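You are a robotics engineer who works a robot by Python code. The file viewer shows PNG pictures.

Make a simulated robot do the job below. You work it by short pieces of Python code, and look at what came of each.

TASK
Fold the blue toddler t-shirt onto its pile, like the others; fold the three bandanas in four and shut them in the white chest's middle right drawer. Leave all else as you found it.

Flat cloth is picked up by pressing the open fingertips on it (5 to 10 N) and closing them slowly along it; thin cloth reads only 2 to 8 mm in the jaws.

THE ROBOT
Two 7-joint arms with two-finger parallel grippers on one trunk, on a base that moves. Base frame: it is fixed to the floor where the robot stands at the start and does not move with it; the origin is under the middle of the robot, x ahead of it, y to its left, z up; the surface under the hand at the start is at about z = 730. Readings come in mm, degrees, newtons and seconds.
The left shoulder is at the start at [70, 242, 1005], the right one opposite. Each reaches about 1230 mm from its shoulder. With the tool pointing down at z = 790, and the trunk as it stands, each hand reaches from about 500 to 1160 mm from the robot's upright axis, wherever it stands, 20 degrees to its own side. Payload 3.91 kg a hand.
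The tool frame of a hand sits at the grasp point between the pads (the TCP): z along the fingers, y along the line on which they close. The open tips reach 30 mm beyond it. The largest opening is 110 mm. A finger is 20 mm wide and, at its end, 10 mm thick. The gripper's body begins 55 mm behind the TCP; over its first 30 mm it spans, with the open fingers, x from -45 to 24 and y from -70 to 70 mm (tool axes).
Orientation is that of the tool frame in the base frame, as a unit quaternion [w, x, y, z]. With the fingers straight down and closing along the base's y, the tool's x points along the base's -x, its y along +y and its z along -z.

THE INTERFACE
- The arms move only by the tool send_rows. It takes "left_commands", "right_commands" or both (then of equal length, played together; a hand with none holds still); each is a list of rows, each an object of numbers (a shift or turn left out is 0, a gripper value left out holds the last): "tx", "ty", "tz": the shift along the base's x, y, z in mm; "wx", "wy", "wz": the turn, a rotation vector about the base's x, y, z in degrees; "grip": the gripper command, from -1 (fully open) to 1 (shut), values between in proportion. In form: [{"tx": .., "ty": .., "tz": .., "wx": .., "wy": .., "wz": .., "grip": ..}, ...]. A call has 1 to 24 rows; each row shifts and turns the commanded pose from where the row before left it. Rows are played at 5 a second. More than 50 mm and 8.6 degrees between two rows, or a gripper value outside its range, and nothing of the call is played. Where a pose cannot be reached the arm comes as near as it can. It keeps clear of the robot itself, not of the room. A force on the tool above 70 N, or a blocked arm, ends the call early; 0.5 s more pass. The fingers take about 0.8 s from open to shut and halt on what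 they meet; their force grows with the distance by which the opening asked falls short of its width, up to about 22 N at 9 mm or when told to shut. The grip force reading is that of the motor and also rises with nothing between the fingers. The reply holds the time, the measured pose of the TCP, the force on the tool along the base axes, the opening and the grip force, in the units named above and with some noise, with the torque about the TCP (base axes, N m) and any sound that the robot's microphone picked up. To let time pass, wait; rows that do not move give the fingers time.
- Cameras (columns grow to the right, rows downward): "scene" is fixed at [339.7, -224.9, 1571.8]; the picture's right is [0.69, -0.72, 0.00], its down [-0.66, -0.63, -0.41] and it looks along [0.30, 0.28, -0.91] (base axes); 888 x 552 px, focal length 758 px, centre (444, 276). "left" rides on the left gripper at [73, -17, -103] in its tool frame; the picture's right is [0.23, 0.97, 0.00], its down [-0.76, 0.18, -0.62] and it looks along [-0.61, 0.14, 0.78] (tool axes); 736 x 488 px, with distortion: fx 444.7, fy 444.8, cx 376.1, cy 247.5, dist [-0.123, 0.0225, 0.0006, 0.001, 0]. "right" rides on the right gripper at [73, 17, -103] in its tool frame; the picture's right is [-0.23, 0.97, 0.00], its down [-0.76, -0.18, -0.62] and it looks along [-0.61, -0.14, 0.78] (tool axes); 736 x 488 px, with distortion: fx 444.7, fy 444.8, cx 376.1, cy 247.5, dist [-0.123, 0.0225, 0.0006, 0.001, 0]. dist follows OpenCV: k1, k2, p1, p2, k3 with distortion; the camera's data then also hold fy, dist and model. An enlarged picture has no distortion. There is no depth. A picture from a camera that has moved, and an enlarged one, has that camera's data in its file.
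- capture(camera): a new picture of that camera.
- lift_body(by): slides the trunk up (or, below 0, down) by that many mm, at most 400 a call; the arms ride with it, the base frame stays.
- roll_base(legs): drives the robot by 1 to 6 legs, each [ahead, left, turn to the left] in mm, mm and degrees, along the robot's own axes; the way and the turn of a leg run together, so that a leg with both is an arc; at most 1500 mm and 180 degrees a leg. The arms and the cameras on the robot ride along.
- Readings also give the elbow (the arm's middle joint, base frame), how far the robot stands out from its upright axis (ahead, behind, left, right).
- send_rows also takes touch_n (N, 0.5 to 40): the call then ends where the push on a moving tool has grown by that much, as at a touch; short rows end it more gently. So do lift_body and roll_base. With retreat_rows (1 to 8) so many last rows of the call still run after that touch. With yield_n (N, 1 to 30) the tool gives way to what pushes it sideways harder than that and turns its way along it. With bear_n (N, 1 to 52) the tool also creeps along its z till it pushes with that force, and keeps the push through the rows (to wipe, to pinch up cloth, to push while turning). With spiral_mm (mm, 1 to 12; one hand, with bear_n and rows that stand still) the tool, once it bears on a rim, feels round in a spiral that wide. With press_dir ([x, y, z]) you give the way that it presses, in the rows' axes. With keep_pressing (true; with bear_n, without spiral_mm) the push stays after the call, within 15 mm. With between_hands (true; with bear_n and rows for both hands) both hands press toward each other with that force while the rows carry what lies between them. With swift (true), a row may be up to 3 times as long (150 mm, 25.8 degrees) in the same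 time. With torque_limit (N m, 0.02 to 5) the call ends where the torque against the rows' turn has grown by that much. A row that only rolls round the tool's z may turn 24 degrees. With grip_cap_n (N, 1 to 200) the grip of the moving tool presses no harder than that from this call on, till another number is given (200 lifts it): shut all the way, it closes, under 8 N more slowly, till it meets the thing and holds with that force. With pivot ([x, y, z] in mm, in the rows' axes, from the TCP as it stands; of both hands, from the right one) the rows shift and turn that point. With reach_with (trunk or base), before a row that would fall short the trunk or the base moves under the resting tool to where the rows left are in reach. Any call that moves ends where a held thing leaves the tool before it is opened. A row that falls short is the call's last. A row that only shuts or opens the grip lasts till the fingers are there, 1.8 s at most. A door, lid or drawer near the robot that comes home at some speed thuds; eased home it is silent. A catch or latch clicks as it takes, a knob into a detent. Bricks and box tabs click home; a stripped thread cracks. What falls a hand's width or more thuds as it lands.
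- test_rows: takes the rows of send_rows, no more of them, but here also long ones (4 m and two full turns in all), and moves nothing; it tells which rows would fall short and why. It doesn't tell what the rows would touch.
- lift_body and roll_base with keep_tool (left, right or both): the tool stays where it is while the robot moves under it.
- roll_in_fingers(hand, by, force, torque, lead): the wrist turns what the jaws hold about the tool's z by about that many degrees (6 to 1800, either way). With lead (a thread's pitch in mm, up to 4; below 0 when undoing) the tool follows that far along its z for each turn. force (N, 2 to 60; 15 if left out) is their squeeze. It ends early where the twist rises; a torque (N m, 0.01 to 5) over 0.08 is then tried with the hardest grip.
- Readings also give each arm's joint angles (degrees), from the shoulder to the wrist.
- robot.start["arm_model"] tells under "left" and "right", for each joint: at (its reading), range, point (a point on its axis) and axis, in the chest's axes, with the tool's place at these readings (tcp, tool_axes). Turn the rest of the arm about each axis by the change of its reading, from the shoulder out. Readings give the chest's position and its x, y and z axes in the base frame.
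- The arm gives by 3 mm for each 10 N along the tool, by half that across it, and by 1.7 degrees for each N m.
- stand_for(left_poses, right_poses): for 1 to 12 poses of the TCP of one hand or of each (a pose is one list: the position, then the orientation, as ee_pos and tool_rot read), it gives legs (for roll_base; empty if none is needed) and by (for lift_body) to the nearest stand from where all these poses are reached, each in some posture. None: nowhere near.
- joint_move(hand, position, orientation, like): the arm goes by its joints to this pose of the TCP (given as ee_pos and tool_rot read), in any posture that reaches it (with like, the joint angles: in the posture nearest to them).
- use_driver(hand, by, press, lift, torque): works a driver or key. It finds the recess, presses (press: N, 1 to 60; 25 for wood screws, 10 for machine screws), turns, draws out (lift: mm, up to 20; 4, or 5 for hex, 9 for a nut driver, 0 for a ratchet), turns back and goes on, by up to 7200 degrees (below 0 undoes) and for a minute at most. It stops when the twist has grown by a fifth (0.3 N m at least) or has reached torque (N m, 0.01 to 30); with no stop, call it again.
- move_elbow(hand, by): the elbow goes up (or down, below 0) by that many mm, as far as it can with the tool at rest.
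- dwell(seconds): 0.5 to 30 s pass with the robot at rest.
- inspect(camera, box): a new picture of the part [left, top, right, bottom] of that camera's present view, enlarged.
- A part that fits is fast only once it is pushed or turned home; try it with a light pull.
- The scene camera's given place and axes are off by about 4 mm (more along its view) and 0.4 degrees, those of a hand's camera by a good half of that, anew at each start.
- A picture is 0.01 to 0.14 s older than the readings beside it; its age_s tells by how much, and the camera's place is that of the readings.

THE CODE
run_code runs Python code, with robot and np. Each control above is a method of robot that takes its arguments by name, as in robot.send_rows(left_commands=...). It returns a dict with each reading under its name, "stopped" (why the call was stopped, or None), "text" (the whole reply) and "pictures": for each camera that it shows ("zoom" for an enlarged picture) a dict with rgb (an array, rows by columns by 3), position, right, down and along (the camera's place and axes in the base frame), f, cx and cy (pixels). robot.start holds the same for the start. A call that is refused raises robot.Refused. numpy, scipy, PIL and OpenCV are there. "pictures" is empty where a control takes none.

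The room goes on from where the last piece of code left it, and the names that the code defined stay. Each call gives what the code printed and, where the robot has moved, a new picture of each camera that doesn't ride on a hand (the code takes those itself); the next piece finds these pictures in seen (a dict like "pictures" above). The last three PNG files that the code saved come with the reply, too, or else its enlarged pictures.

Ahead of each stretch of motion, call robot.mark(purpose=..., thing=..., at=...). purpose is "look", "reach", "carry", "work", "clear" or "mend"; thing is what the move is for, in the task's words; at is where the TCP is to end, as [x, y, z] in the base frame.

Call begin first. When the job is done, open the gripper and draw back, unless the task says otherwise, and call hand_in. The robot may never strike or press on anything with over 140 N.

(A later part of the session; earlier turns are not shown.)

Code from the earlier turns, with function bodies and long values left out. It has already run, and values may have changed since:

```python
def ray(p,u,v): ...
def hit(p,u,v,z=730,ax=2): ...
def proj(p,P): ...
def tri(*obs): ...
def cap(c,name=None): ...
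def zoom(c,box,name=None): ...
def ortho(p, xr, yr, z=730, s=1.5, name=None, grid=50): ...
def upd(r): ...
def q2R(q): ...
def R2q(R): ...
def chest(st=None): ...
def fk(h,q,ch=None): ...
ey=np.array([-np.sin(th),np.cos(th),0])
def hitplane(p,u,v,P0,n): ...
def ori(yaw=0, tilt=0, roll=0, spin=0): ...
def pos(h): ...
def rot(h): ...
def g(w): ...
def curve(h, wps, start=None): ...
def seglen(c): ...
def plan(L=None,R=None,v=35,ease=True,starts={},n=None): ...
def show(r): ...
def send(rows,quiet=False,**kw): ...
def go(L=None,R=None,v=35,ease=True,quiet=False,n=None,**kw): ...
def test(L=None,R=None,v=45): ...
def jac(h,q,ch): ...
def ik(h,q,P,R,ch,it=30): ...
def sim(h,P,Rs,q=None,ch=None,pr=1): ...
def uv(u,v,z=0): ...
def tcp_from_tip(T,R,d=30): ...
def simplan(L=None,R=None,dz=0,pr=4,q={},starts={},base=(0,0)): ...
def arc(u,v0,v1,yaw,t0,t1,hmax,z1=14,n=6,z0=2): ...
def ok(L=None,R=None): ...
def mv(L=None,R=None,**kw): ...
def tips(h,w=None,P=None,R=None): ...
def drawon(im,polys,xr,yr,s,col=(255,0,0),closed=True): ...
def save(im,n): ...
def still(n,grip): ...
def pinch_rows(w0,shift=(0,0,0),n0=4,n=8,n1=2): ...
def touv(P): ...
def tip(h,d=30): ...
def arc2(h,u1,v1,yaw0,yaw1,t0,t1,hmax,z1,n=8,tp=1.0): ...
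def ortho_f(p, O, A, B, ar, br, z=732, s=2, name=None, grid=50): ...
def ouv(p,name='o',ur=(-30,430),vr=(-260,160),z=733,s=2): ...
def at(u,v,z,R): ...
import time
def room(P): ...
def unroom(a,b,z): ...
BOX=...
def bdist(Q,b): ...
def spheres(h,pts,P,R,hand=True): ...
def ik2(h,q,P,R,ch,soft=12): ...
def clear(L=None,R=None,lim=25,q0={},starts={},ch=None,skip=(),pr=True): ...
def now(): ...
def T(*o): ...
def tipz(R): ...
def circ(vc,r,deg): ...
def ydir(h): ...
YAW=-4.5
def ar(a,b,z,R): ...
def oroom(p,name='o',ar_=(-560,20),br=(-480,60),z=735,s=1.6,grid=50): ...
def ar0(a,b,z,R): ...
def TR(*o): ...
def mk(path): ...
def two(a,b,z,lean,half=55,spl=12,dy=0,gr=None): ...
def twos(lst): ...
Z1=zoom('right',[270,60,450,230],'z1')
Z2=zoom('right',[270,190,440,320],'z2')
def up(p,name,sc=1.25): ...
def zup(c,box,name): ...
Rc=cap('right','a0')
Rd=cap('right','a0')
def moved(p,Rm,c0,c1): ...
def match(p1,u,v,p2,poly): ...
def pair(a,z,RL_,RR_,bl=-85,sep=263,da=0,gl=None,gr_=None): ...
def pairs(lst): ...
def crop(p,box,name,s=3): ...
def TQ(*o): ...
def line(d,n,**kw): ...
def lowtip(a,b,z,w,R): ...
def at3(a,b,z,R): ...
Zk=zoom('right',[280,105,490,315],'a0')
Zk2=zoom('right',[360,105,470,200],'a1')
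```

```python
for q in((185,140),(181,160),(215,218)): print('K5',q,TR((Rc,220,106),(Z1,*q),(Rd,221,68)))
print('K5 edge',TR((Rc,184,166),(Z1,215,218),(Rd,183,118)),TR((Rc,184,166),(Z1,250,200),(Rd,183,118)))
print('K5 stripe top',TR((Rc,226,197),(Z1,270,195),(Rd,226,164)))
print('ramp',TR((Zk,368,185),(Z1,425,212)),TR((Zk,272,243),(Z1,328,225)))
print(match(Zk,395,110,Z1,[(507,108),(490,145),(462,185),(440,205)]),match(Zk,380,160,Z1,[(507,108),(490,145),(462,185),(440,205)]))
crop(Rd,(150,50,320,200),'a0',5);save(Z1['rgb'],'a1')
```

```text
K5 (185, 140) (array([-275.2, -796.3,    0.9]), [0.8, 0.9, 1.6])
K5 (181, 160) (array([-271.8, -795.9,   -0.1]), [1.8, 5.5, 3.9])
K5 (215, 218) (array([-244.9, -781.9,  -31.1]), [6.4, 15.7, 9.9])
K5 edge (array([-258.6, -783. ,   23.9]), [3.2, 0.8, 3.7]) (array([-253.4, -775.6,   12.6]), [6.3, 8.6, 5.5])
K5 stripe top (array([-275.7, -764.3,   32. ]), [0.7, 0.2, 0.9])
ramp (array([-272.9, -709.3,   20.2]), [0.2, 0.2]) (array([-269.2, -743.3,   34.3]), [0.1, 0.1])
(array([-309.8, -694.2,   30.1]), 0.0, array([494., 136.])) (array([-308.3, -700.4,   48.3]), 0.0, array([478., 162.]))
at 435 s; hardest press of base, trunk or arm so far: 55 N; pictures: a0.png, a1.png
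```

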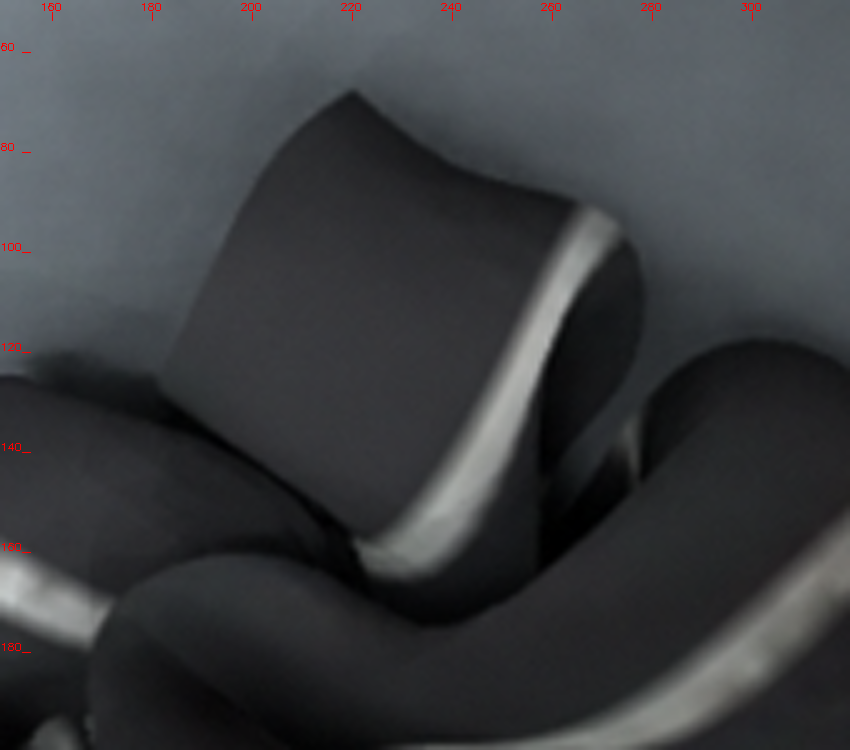

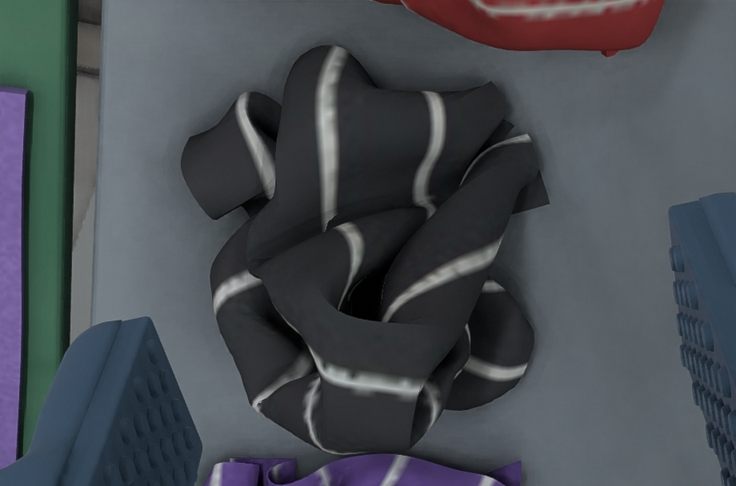

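```python
Rg=ori(YAW+135,5,0)
Rw=[ar0(-360,-780,130,ori(YAW+65,8,-5))+(g(45),),ar0(-283,-790,62,Rg)+(g(36),)]
Lw=[at3(-600,430,760,ori(YAW+20,0,0))+(g(60),),at3(-480,200,880,ori(YAW-60,30))+(g(60),),(unroom(-430,60,900),ori(YAW-90,55),g(60))]
c_=clear(Lw,Rw,skip=('heaps','table','green'));print(c_)
robot.mark(purpose='reach',thing='black bandana',at=[float(x) for x in Rw[-1][0]])
if c_>15:
    mv(Lw,Rw,v=40)
    Rc2=cap('right','a0');Za=zoom('right',[260,20,500,240],'a1')
```

```text
left N 31 err 0.3 q [ 20  64 -33 107 116 -65 -74] elb [  10.  597. 1053.] {}
right N 31 err 0.2 q [  43   55  -51   85   71  -89 -113] elb [  38. -800. 1061.] {'shelf': (24, 'fore2', 28), 'stuff': (51, 'fore2', 28)}
 arm-arm 325 at 31
24
t 442.3 stopped: None
  left [435.5, 192.7, 898.3] F [-0.5, 0.0, -0.1] w 60.5 gf 0.0 elb [7.7, 599.3, 1053.8] q [20, 65, -33, 107, 116, -64, -76]
  right [515.5, -671.2, 822.2] F [0.8, -0.3, 0.1] w 36.2 gf 0.0 elb [36.4, -804.2, 1056.3] q [43, 56, -50, 86, 70, -89, -113]
  chest [-218.2, -110.6, 1279.7] base [-227.3, -114.3, -4.4]
at 442 s; hardest press of base, trunk or arm so far: 55 N; pictures: scene, a0.png, a1.png
```

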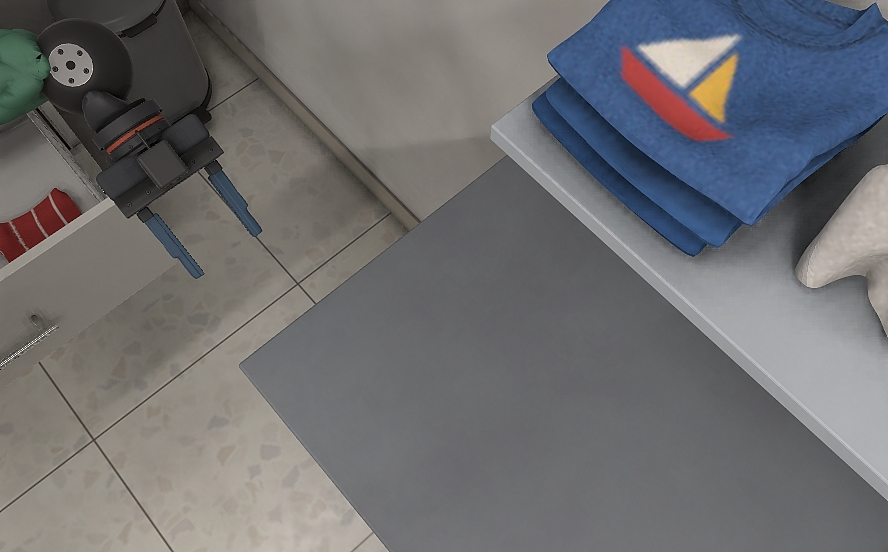

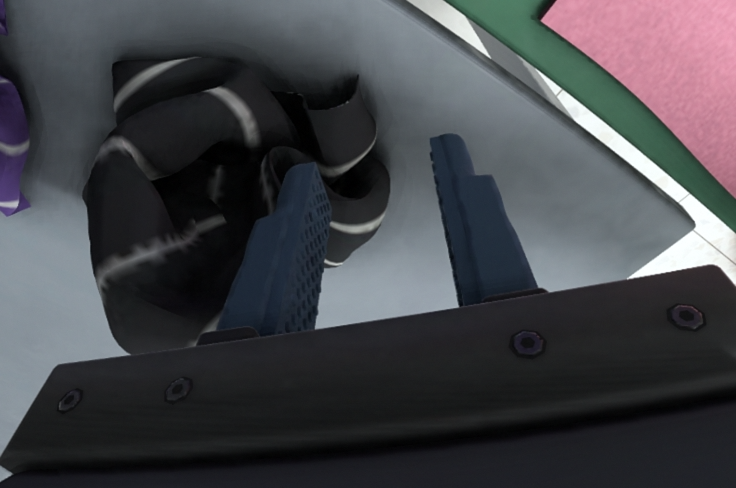

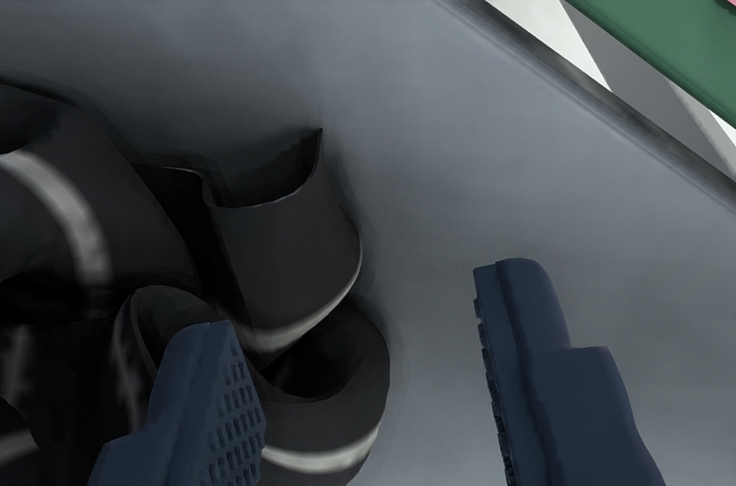

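```python
print('K5',TR((Za,322,128),(Rc,220,106),(Rd,221,68)))
print('foot',room(hit(Za,203,171,731)).round(1),room(hit(Za,135,163,731)).round(1))
print('top',match(Z1,215,218,Za,[(305,180),(275,200),(240,207),(215,205),(205,190)]), match(Z1,200,200,Za,[(322,140),(305,180),(275,200),(240,207)]))
print('stripe foot',TR((Za,355,235),(Rc,268,130)),room(hit(Za,355,232,733)).round(1))
for yw,tl in((135,40),(125,45),(120,50)):
    Rg=ori(YAW+yw,tl,0)
    print(yw,tl,clear(None,[ar(-255,-805,35,Rg),ar(-255,-805,3,Rg),ar(-275,-785,3,Rg)],skip=('heaps',)))
```

```text
K5 (array([-274.9, -795.7,   -0.2]), [0.3, 1.2, 1.3])
foot [[-258.2 -775.4  731. ]] [[-245.7 -769.7  731. ]]
top (array([-259. , -782.2,   24.6]), 0.0, array([210., 198.])) (array([-266.8, -787.7,   27.9]), 0.0, array([261., 203.]))
stripe foot (array([-292.8, -778.8,    0.1]), [0.4, 0.4]) [[-291.5 -781.   733. ]]
right N 9 err 0.0 q [  53   45  -62   54  100 -102 -131] elb [ 130. -741. 1053.] {'shelf': (27, 'fore2', 1), 'stuff': (53, 'fore2', 1), 'table': (57, 'body', 8), 'green': (32, 'cam', 8)}
 arm-arm 325 at 0
135 40 27
right N 10 err 0.0 q [  51   46  -59   52  106 -101 -124] elb [ 120. -743. 1043.] {'shelf': (28, 'fore2', 1), 'stuff': (53, 'fore2', 1), 'table': (51, 'body', 9), 'green': (20, 'cam', 9)}
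 arm-arm 325 at 0
125 45 20
right N 11 err 0.0 q [  51   46  -61   49  113 -100 -123] elb [ 121. -744. 1046.] {'shelf': (28, 'fore2', 1), 'stuff': (53, 'fore2', 1), 'table': (45, 'body', 11), 'green': (8, 'cam', 10)}
 arm-arm 325 at 0
120 50 8
at 442 s; hardest press of base, trunk or arm so far: 55 N; pictures: none, as the robot has not moved
```

```python
Rg=ori(YAW+136,45,0);u2=np.array([np.cos(np.radians(136)),np.sin(np.radians(136))]);K=np.array([-275,-795.7])
def atK(s,z,side=0,R=None):
    p=K+u2*s+np.array([u2[1],-u2[0]])*side;return ar(p[0],p[1],z,Rg if R is None else R)
Rw=[atK(-22,40,0,ori(YAW+136,25,0))+(g(26),),atK(-20,5)+(g(20),)]
c_=clear(None,Rw,skip=('heaps','table'));print(c_)
robot.mark(purpose='reach',thing='black bandana',at=[float(x) for x in Rw[-1][0]])
if c_>12:
    mv(None,Rw,v=25)
    Za=zoom('right',[260,60,500,280],'a1')
```

```text
right N 8 err 0.1 q [  58   42  -70   41  105 -106 -139] elb [ 170. -716. 1069.] {'shelf': (29, 'fore2', 0), 'stuff': (54, 'fore2', 1), 'green': (22, 'cam', 8)}
 arm-arm 325 at 0
22
t 445.4 stopped: None
  left [435.7, 193.1, 898.1] F [-0.8, 0.2, -0.1] w 60.5 gf 0.1 elb [7.1, 598.8, 1056.8] q [20, 65, -33, 108, 116, -64, -76]
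  right [552.6, -705.8, 762.7] F [-0.3, -0.5, -0.9] w 20.0 gf 0.3 elb [160.9, -700.3, 1029.6] q [52, 39, -48, 42, 90, -112, -137]
  chest [-216.2, -111.0, 1279.7] base [-227.3, -114.3, -4.4]
at 445 s; hardest press of base, trunk or arm so far: 55 N; pictures: scene, a1.png
```

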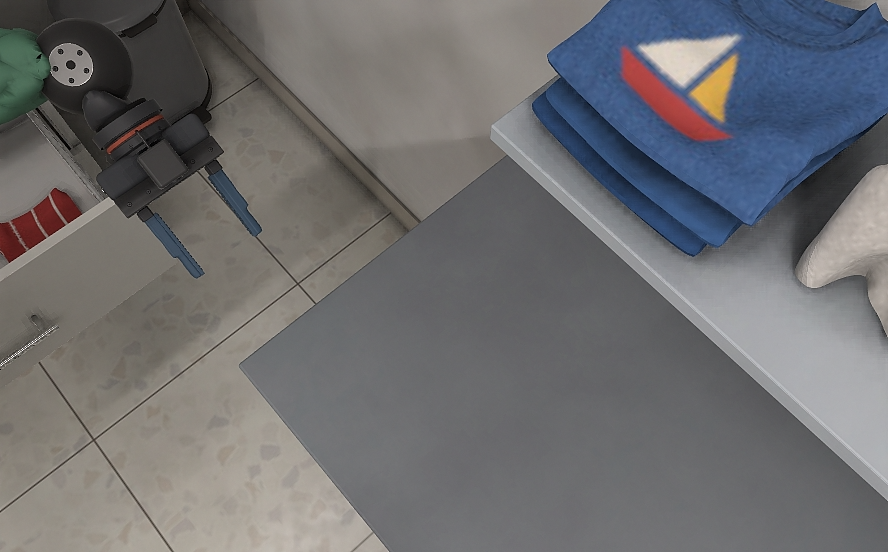

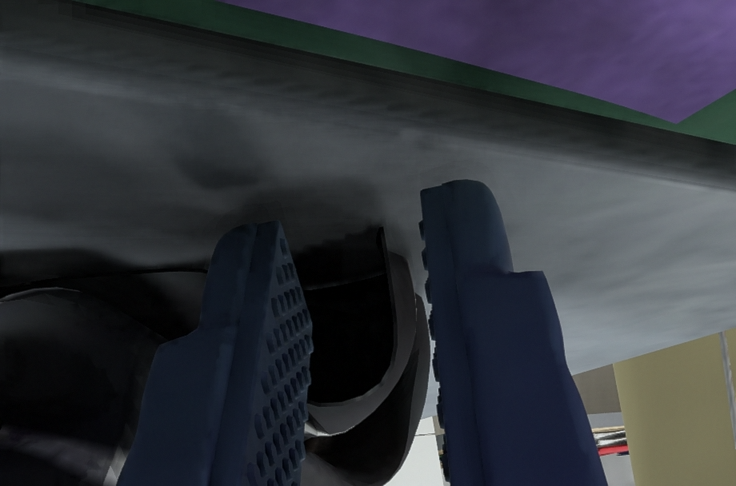

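```python
X=hit(Za,381,228,731);print(room(X).round(1),(rot('right').T@(X-pos('right'))).round(1),room(tip('right')).round(1))
Rw=[atK(11,2.5,1)+(g(20),)]
robot.mark(purpose='reach',thing='black bandana',at=[float(x) for x in Rw[-1][0]])
go(None,Rw,v=10)
Za=zoom('right',[260,60,500,280],'a1')
```

```text
[[-272.3 -799.1  731. ]] [-5.2  1.4 50.1] [[-258.6 -810.6  741.5]]
t 446.6 stopped: None
  left [435.6, 193.0, 898.2] F [-0.5, -0.4, 0.6] w 60.5 gf 0.1 elb [6.1, 597.8, 1059.9] q [20, 65, -33, 108, 116, -64, -76]
  right [530.6, -679.4, 759.9] F [0.4, 0.5, 0.3] w 20.0 gf 0.1 elb [131.6, -724.2, 1016.1] q [48, 42, -48, 51, 92, -110, -132]
  chest [-217.2, -111.4, 1279.9] base [-227.3, -114.3, -4.4]
at 447 s; hardest press of base, trunk or arm so far: 55 N; pictures: scene, a1.png
```

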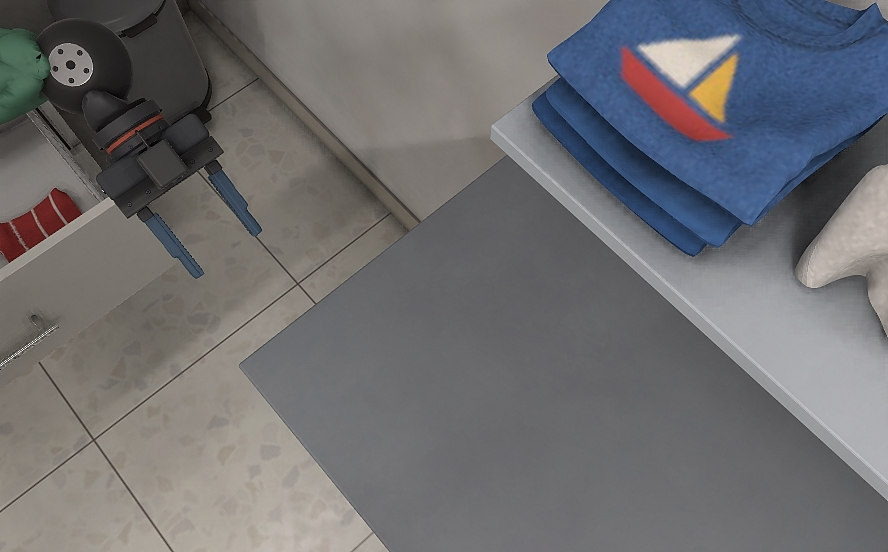

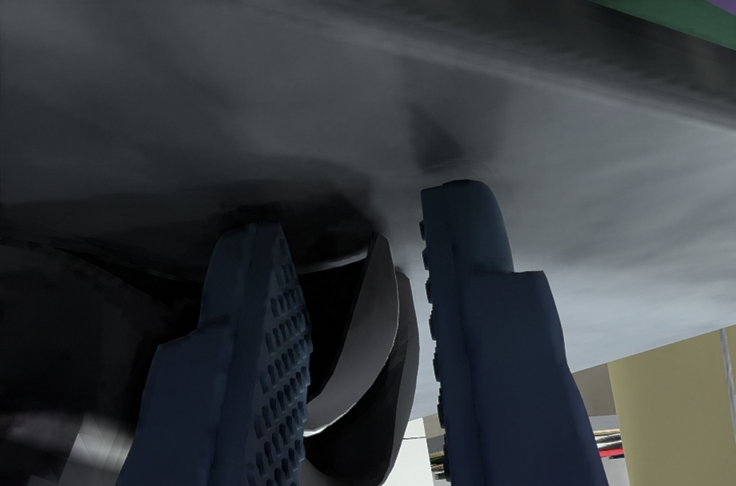

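```python
for z in(730,733,738):
    X=hit(Za,376,234,z);print(room(X).round(1),(rot('right').T@(X-pos('right'))).round(1))
print(room(tip('right')).round(1))
Zb=zoom('right',[320,130,420,260],'a0');Lb=cap('left','a1')
im=Zb['rgb'].astype(float);save((255*(im/255)**.55).astype(np.uint8),'a0')
```

```text
[[-295.9 -775.6  730. ]] [-5.7  1.5 48.1]
[[-289.7 -782.8  733. ]] [-1.1  2.4 39.3]
[[-279.4 -794.7  738. ]] [ 6.4  3.9 24.6]
[[-282.7 -786.1  738.7]]
at 447 s; hardest press of base, trunk or arm so far: 55 N; pictures: a1.png, a0.png
```

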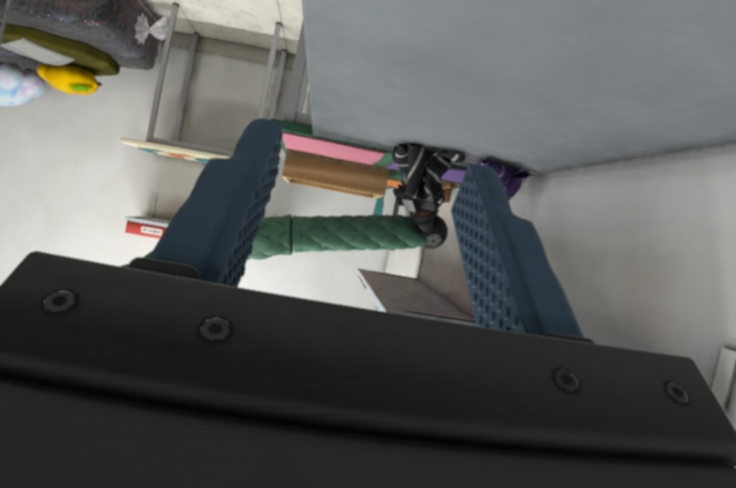

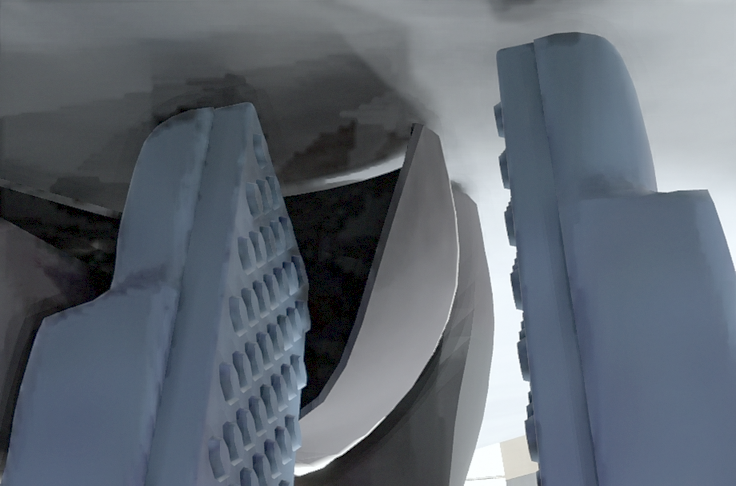

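```python
Rc3=cap('right','a0');im=Rc3['rgb'].astype(float);save((255*(im/255)**.55).astype(np.uint8),'a0')
Zl=zup('left',[375,130,485,250],'a1')
```

```text
at 447 s; hardest press of base, trunk or arm so far: 55 N; pictures: a0.png, a1.png
```

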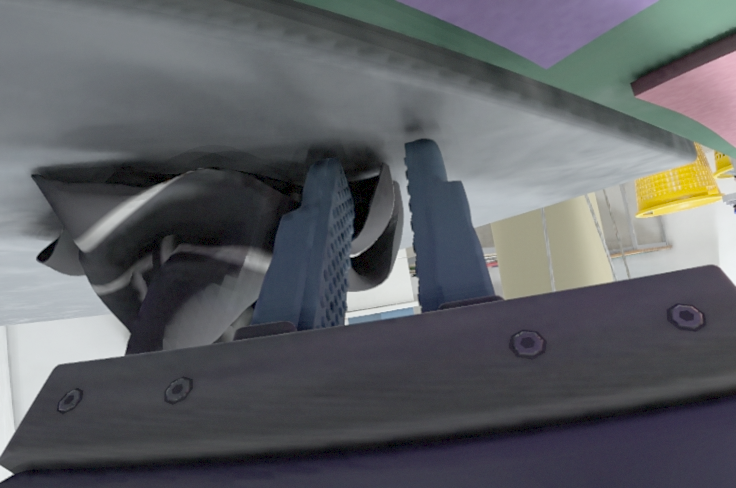

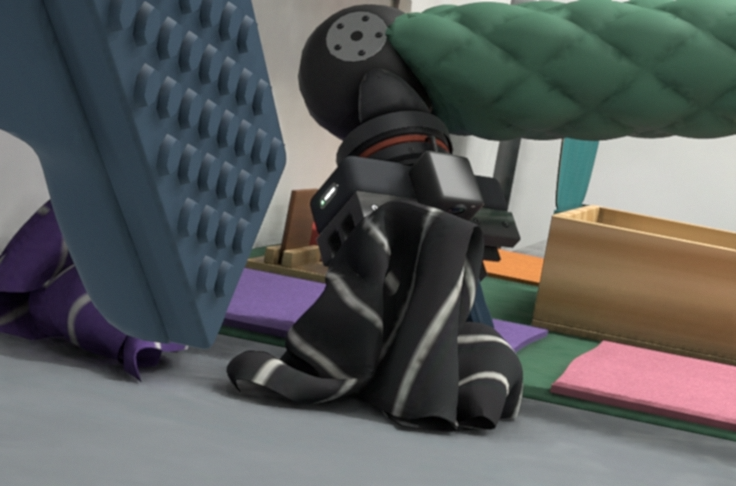

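```python
Rg=ori(YAW+100,45,0)
Rw=[ar(-289,-789,3,ori(YAW+104,45,0))+(g(20),),ar(-304,-767,2.5,Rg)+(g(20),)]
print(clear(None,Rw,skip=('heaps','table')))
robot.mark(purpose='reach',thing='black bandana',at=[float(x) for x in Rw[-1][0]])
mv(None,Rw[:1],v=25,quiet=True)
def bright(p,name): save((255*(p['rgb']/255.)**.55).astype(np.uint8),name)
Za=zoom('right',[260,60,500,280],'a0');bright(Za,'a0')
```

```text
right N 8 err 0.0 q [  40   55  -53   70  113  -80 -101] elb [  25. -800. 1041.] {'green': (19, 'cam', 0)}
 arm-arm 325 at 8
19
at 449 s; hardest press of base, trunk or arm so far: 55 N; pictures: scene, a0.png
```

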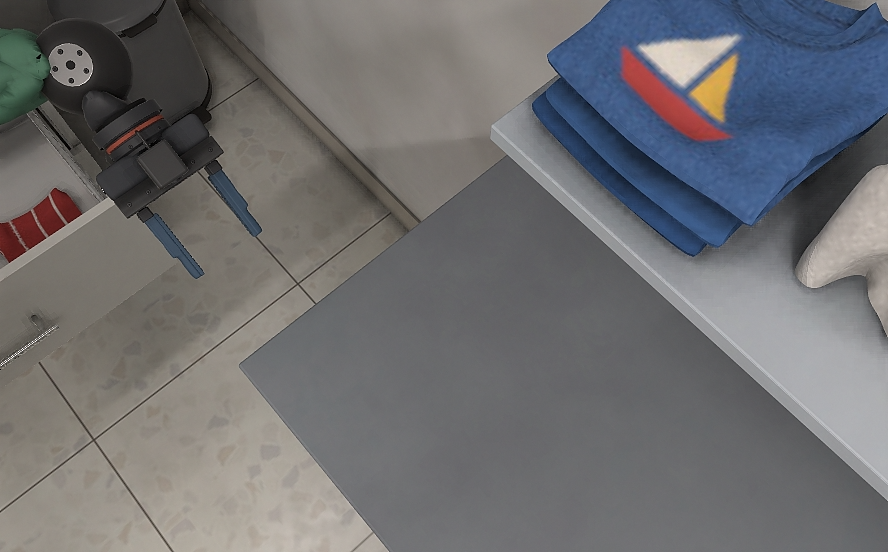

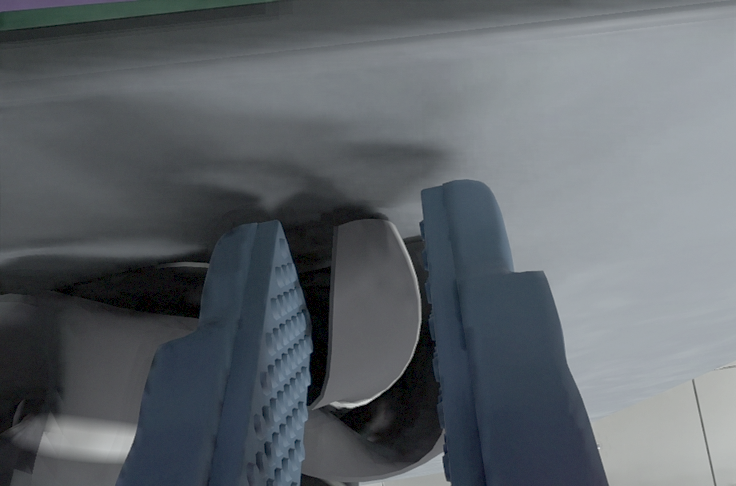

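```python
for z in(730,731.5,733):
    X=hit(Za,337,227,z);print(room(X).round(1),(rot('right').T@(X-pos('right'))).round(1))
print(TR((Za,337,227),(Zb,418,126)),TR((Za,390,222),(Zb,440,140)),room(tip('right')).round(1))
```

```text
[[-289.3 -772.   730. ]] [-3.7 -3.9 49.4]
[[-288.8 -776.4  731.5]] [-1.6 -3.3 45.2]
[[-288.4 -780.8  733. ]] [ 0.4 -2.7 41.1]
(array([-288. , -784.6,    4. ]), [0.2, 0.2]) (array([-298. , -776. ,    1.6]), [0.1, 0.1]) [[-289.1 -788.7  741.2]]
at 449 s; hardest press of base, trunk or arm so far: 55 N; pictures: none, as the robot has not moved
```

```python
Zp=Za
Rw=[ar(-299,-764,2,Rg)+(g(20),)]
robot.mark(purpose='reach',thing='black bandana',at=[float(x) for x in Rw[-1][0]])
go(None,Rw,v=10)
Za=zoom('right',[260,60,500,280],'a0');bright(Za,'a0');print(room(tip('right')).round(1))
```

```text
t 449.9 stopped: None
  left [435.7, 192.7, 898.1] F [-0.2, -0.6, 0.2] w 60.5 gf 0.1 elb [7.8, 597.3, 1056.8] q [20, 65, -33, 107, 116, -64, -76]
  right [504.4, -661.2, 761.2] F [-0.2, -0.4, -0.1] w 20.0 gf 0.0 elb [18.9, -773.3, 990.7] q [33, 50, -36, 70, 103, -87, -99]
  chest [-217.9, -111.9, 1279.5] base [-227.3, -114.3, -4.4]
[[-298.4 -763.9  739.9]]
at 450 s; hardest press of base, trunk or arm so far: 55 N; pictures: scene, a0.png
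```

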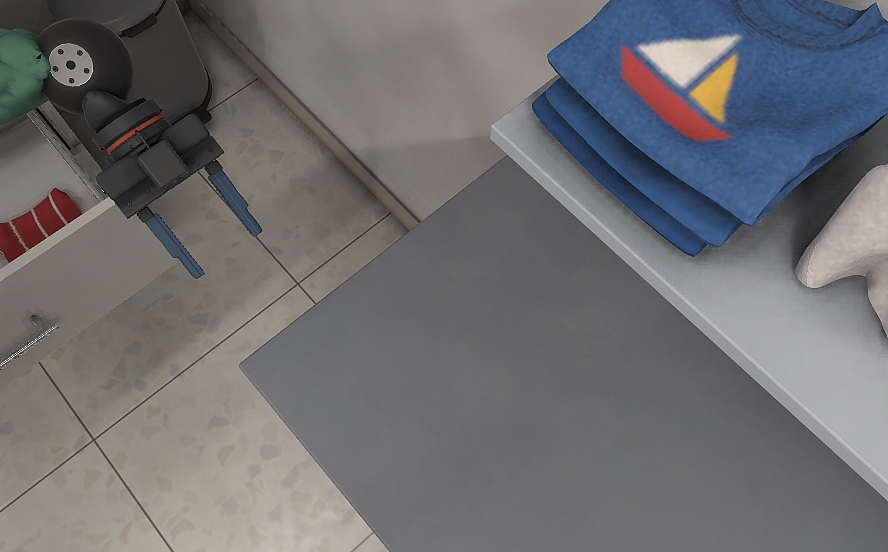

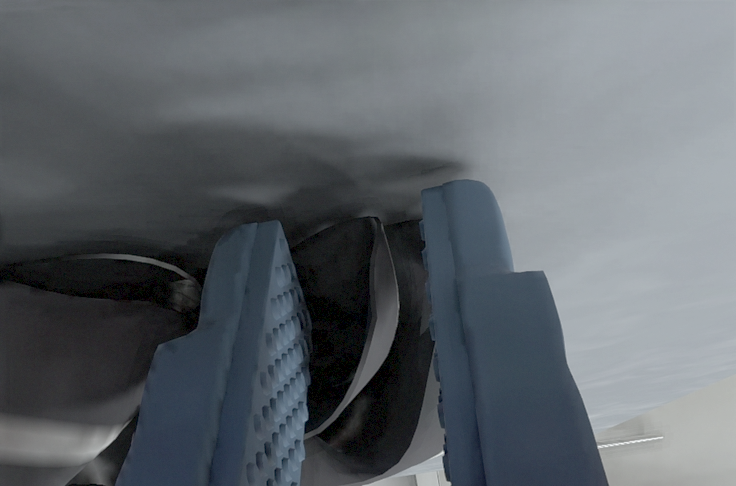

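```python
u_=rot('right')[:,2].copy();u_[2]=0;u_/=np.linalg.norm(u_)
robot.mark(purpose='reach',thing='black bandana',at=[float(x) for x in pos('right')+u_*6])
d=u_*6/4
send({'right_commands':[dict(tx=float(d[0]),ty=float(d[1]),tz=.3,grip=g(w)) for w in(15,9,3,0)]+[dict(tz=.05,grip=1.0)]*3},grip_cap_n=10)
Za=zoom('right',[260,60,500,280],'a0');bright(Za,'a0')
```

```text
t 451.8 stopped: None
  left [435.7, 192.8, 898.2] F [-0.4, 0.0, -0.1] w 60.5 gf 0.1 elb [7.8, 597.3, 1056.8] q [20, 65, -33, 107, 116, -64, -76]
  right [504.0, -655.7, 762.2] F [0.0, 0.8, 0.5] w 1.6 gf 11.0 elb [15.5, -775.3, 990.6] q [32, 50, -36, 70, 103, -87, -98]
  chest [-217.8, -111.9, 1279.5] base [-227.3, -114.3, -4.4]
at 452 s; hardest press of base, trunk or arm so far: 55 N; pictures: scene, a0.png
```

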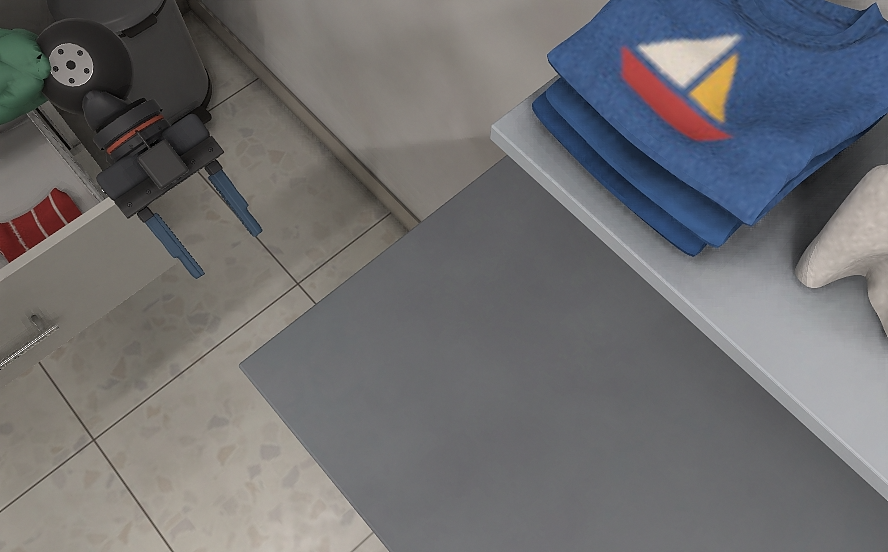

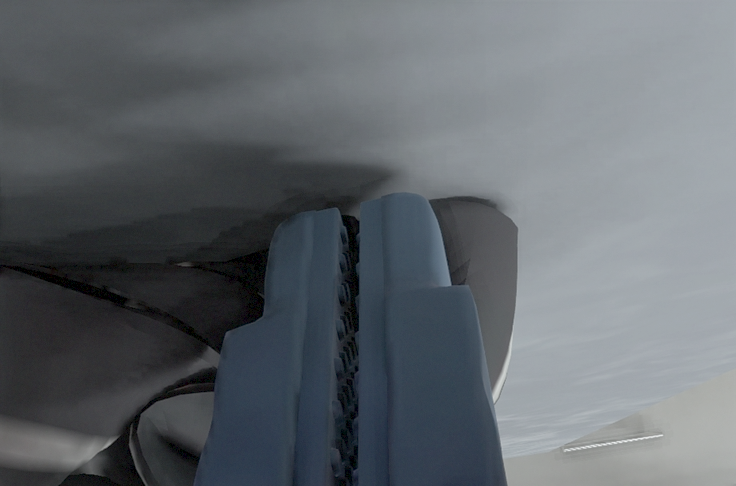

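```python
BOX['heaps']=([-165,-790,730],[0,-635,830])
Rw=[ar0(-340,-755,70,ori(YAW+92,33,0)),ar0(-400,-700,230,ori(YAW+55,12,12)),ar0(-410,-540,380,ori(YAW+12,0,42)),ar0(-390,-300,410,ori(YAW-20,-10,65))]
c_=clear(None,Rw,skip=('table',));print(c_)
robot.mark(purpose='carry',thing='black bandana',at=[float(x) for x in Rw[-1][0]])
if c_>12:
    mv(None,Rw,v=34)
    time.sleep(2)
    La=cap('left','a0');Za=zoom('left',[270,110,490,320],'a1');bright(Za,'a1');Ra2=cap('right','a2')
```

```text
right N 26 err 0.1 q [ 44  40 -39 122  89 -59  74] elb [ 123. -708.  994.] {'green': (22, 'cam', 0)}
 arm-arm 325 at 3
22
t 458.3 stopped: None
  left [435.7, 193.2, 898.0] F [-0.5, -0.3, -1.2] w 60.5 gf 0.0 elb [11.3, 594.5, 1056.3] q [20, 65, -33, 108, 116, -64, -75]
  right [440.7, -198.1, 1152.8] F [-0.8, 0.0, 0.6] w 1.6 gf 11.3 elb [118.5, -707.3, 992.0] q [44, 40, -38, 122, 89, -59, 74]
  chest [-216.1, -110.0, 1280.6] base [-227.3, -114.3, -4.4]
at 462 s; hardest press of base, trunk or arm so far: 55 N; pictures: scene, a0.png, a1.png, a2.png
```

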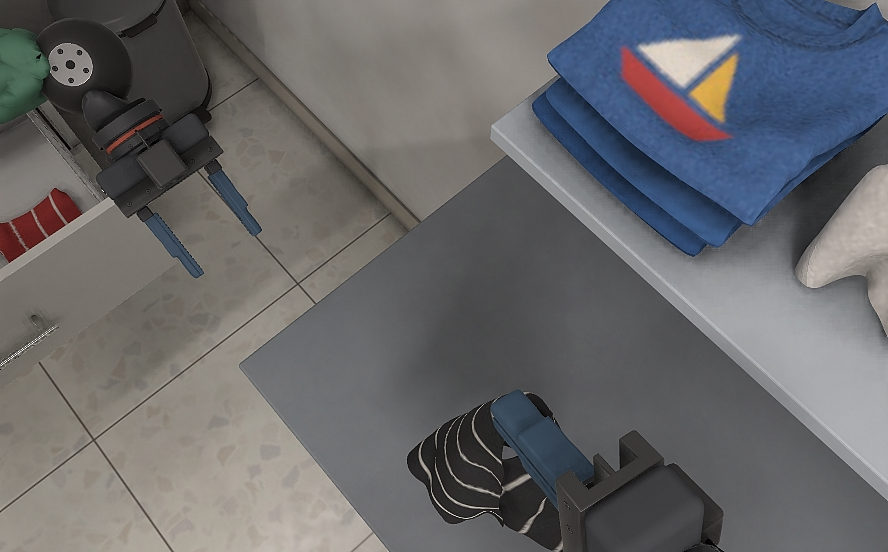

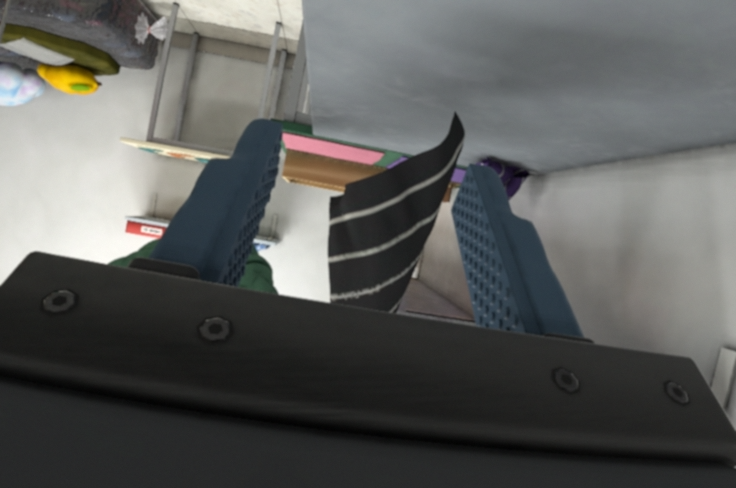

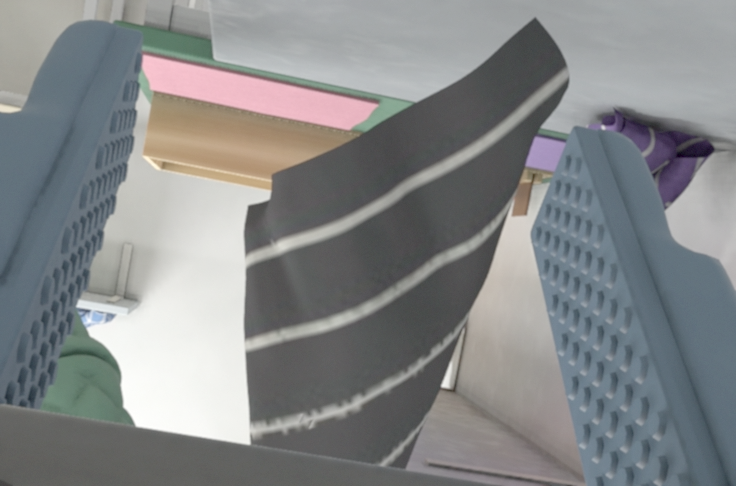

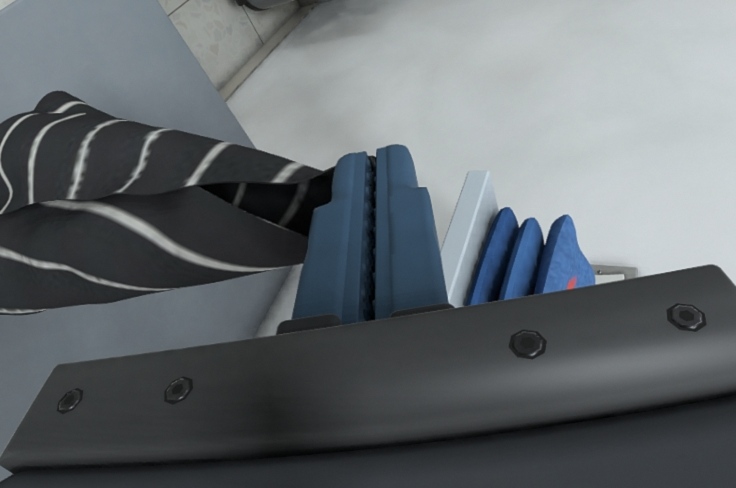

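```python
Zs=zoom('scene',[390,380,590,552],'a0');bright(Zs,'a0');Zb=zoom('right',[0,70,340,330],'a1');bright(Zb,'a1')
```

```text
at 463 s; hardest press of base, trunk or arm so far: 55 N; pictures: a0.png, a1.png
```

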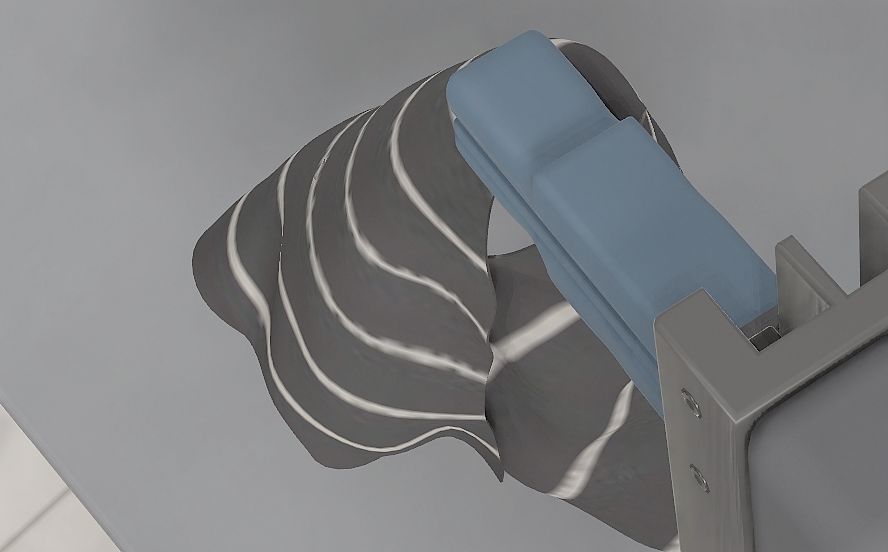

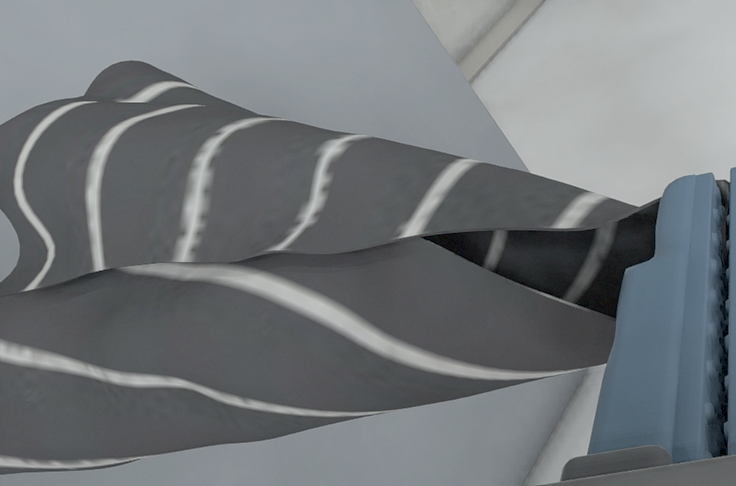

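```python
T1=tip('right')
for z in(850,865,880):
    X=hit(Zs,502,482,z);print('B',room(X).round(),np.linalg.norm(X-T1).round())
for b in(-230,-270,-310):
    X=hitplane(La,456,113,unroom(0,b,0),ey);print('C',room(X).round(),np.linalg.norm(X-T1).round())
Rw=[ar0(-395,-280,410,ori(YAW+35,-12,35)),ar0(-400,-250,410,ori(YAW+90,-15,0))]
c_=clear(None,Rw);print(c_)
robot.mark(purpose='work',thing='black bandana',at=[float(x) for x in Rw[-1][0]])
if c_>15:
    mv(None,Rw,v=34)
    time.sleep(2)
    La=cap('left','a0');Za=zoom('left',[250,100,500,320],'a1');bright(Za,'a1');Ra2=cap('right','a2')
```

```text
B [[-403. -349.  850.]] 294.0
B [[-405. -349.  865.]] 280.0
B [[-406. -349.  880.]] 265.0
C [[-335. -230.  775.]] 376.0
C [[-325. -270.  763.]] 384.0
C [[-314. -310.  752.]] 396.0
right N 23 err 0.0 q [ 100   21  -92  107   98 -103   -5] elb [ 326. -550. 1367.] {'pile': (55, 'body', 12), 'stuff': (40, 'body', 11)}
 arm-arm 325 at 0
40
t 467.7 stopped: None
  left [436.6, 192.6, 898.0] F [-0.4, -0.3, -0.7] w 60.5 gf 0.1 elb [8.4, 599.6, 1056.1] q [20, 65, -33, 108, 116, -64, -75]
  right [443.3, -110.4, 1168.2] F [-1.1, -0.4, 0.4] w 1.6 gf 11.6 elb [319.5, -549.5, 1391.2] q [103, 20, -96, 106, 99, -100, -4]
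  chest [-215.8, -108.7, 1278.8] base [-227.3, -114.3, -4.4]
at 471 s; hardest press of base, trunk or arm so far: 55 N; pictures: scene, a0.png, a1.png, a2.png
```

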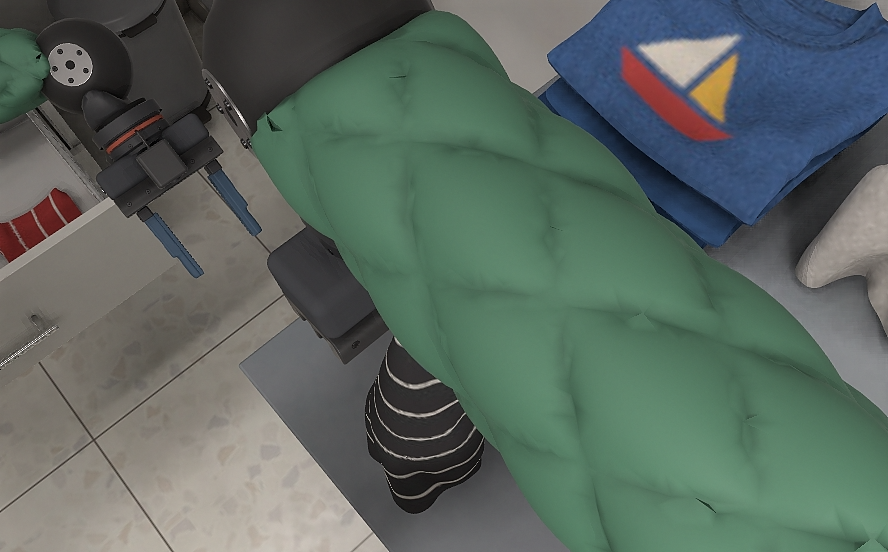

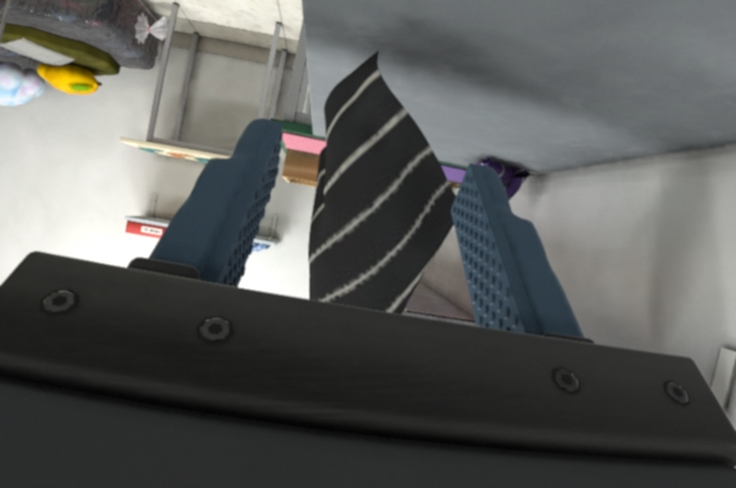

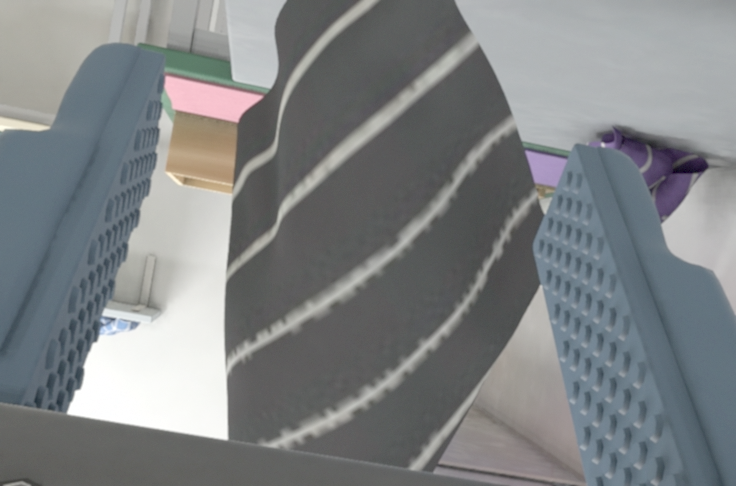

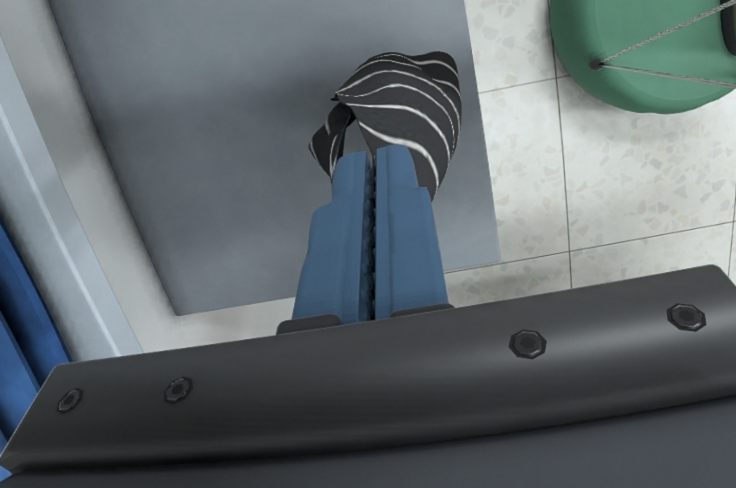

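```python
Zb=zoom('right',[290,35,480,205],'a0');bright(Zb,'a0');Zc=zoom('right',[295,65,385,165],'a1');bright(Zc,'a1')
```

```text
at 471 s; hardest press of base, trunk or arm so far: 55 N; pictures: a0.png, a1.png
```

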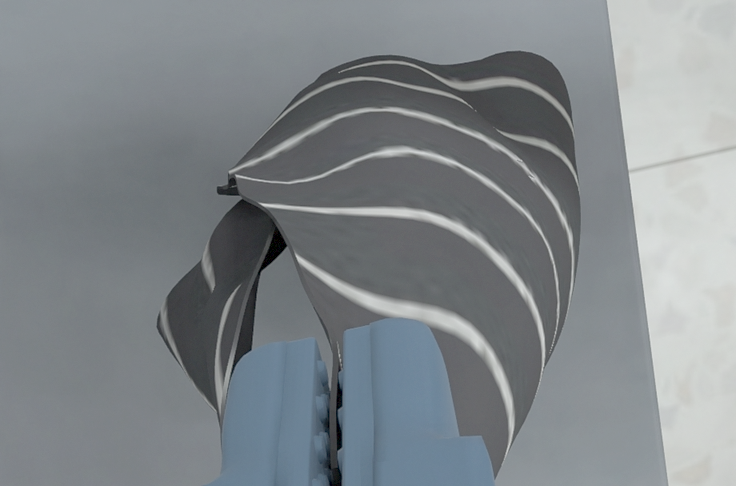

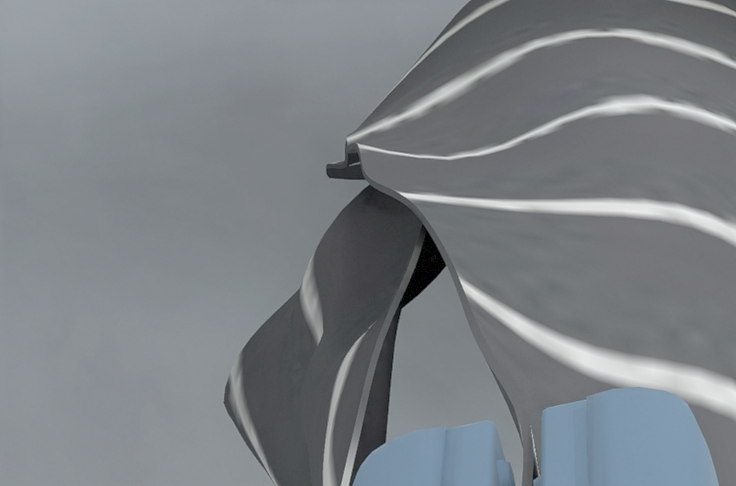

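```python
T1=tip('right')
def atdist(p,u,v,T_,D):
    o,d=np.array(p['position']),hit(p,u,v,800)-np.array(p['position']);d/=np.linalg.norm(d)
    w_=o-T_;b=w_@d;s=-b+np.sqrt(b*b-(w_@w_-D*D));return o+d*s
for nm,u,v,D in(('B',218,189,284),('B2',237,193,286),('in1',240,203,287),('in2',205,258,295),('in3',160,325,310)):
    print(nm,room(atdist(Zb,u,v,T1,D)).round(),(room(atdist(Zb,u,v,T1,D))-room(T1)).round())
Rw=[ar0(-430,-270,405,ori(YAW+165,-15,-15))]
Lw=[ar0(-330,-120,150,ori(YAW-118,62))+(g(34),)]
c_=clear(Lw,Rw);print(c_)
```

```text
B [[-343. -263.  861.]] [[  56.  -14. -278.]]
B2 [[-349. -260.  858.]] [[  50.  -11. -281.]]
in1 [[-349. -256.  857.]] [[  50.   -8. -282.]]
in2 [[-331. -241.  852.]] [[  68.    7. -287.]]
in3 [[-307. -221.  844.]] [[  92.   27. -295.]]
left N 14 err 0.1 q [ 41  39 -45  86 115 -91 -84] elb [191. 426. 964.] {}
right N 14 err 0.0 q [100  35 -92 126  79 -78 -70] elb [ 264. -666. 1359.] {}
 arm-arm 320 at 9
103
at 471 s; hardest press of base, trunk or arm so far: 55 N; pictures: none, as the robot has not moved
```

```python
Rw=[ar0(-430,-270,405,ori(YAW+180,-15,-10))]
Lw=[ar0(-372,-145,140,ori(YAW-122,62))+(g(34),)]
c_=clear(Lw,Rw);print(c_)
robot.mark(purpose='reach',thing='black bandana',at=[float(x) for x in Lw[-1][0]])
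if c_>15:
    mv(Lw,Rw,v=32)
    time.sleep(2.5)
    Za=zoom('left',[250,100,500,320],'a1');bright(Za,'a1');Zb=zoom('right',[290,25,480,205],'a0');bright(Zb,'a0')
```

```text
left N 17 err 0.1 q [ 39  39 -46  91 114 -91 -84] elb [179. 428. 953.] {}
right N 17 err 0.0 q [ 99  35 -91 124  83 -79 -87] elb [ 266. -664. 1355.] {}
 arm-arm 309 at 12
103
t 475.7 stopped: None
  left [494.0, 3.3, 886.0] F [0.0, 0.4, -0.3] w 34.3 gf 0.1 elb [173.6, 424.2, 957.1] q [39, 39, -45, 91, 114, -91, -85]
  right [401.2, -139.1, 1163.2] F [-0.6, 0.0, -0.4] w 1.6 gf 11.0 elb [268.7, -660.8, 1360.0] q [100, 34, -92, 125, 83, -79, -86]
  chest [-216.0, -111.4, 1281.3] base [-227.3, -114.3, -4.4]
at 478 s; hardest press of base, trunk or arm so far: 55 N; pictures: scene, a1.png, a0.png
```

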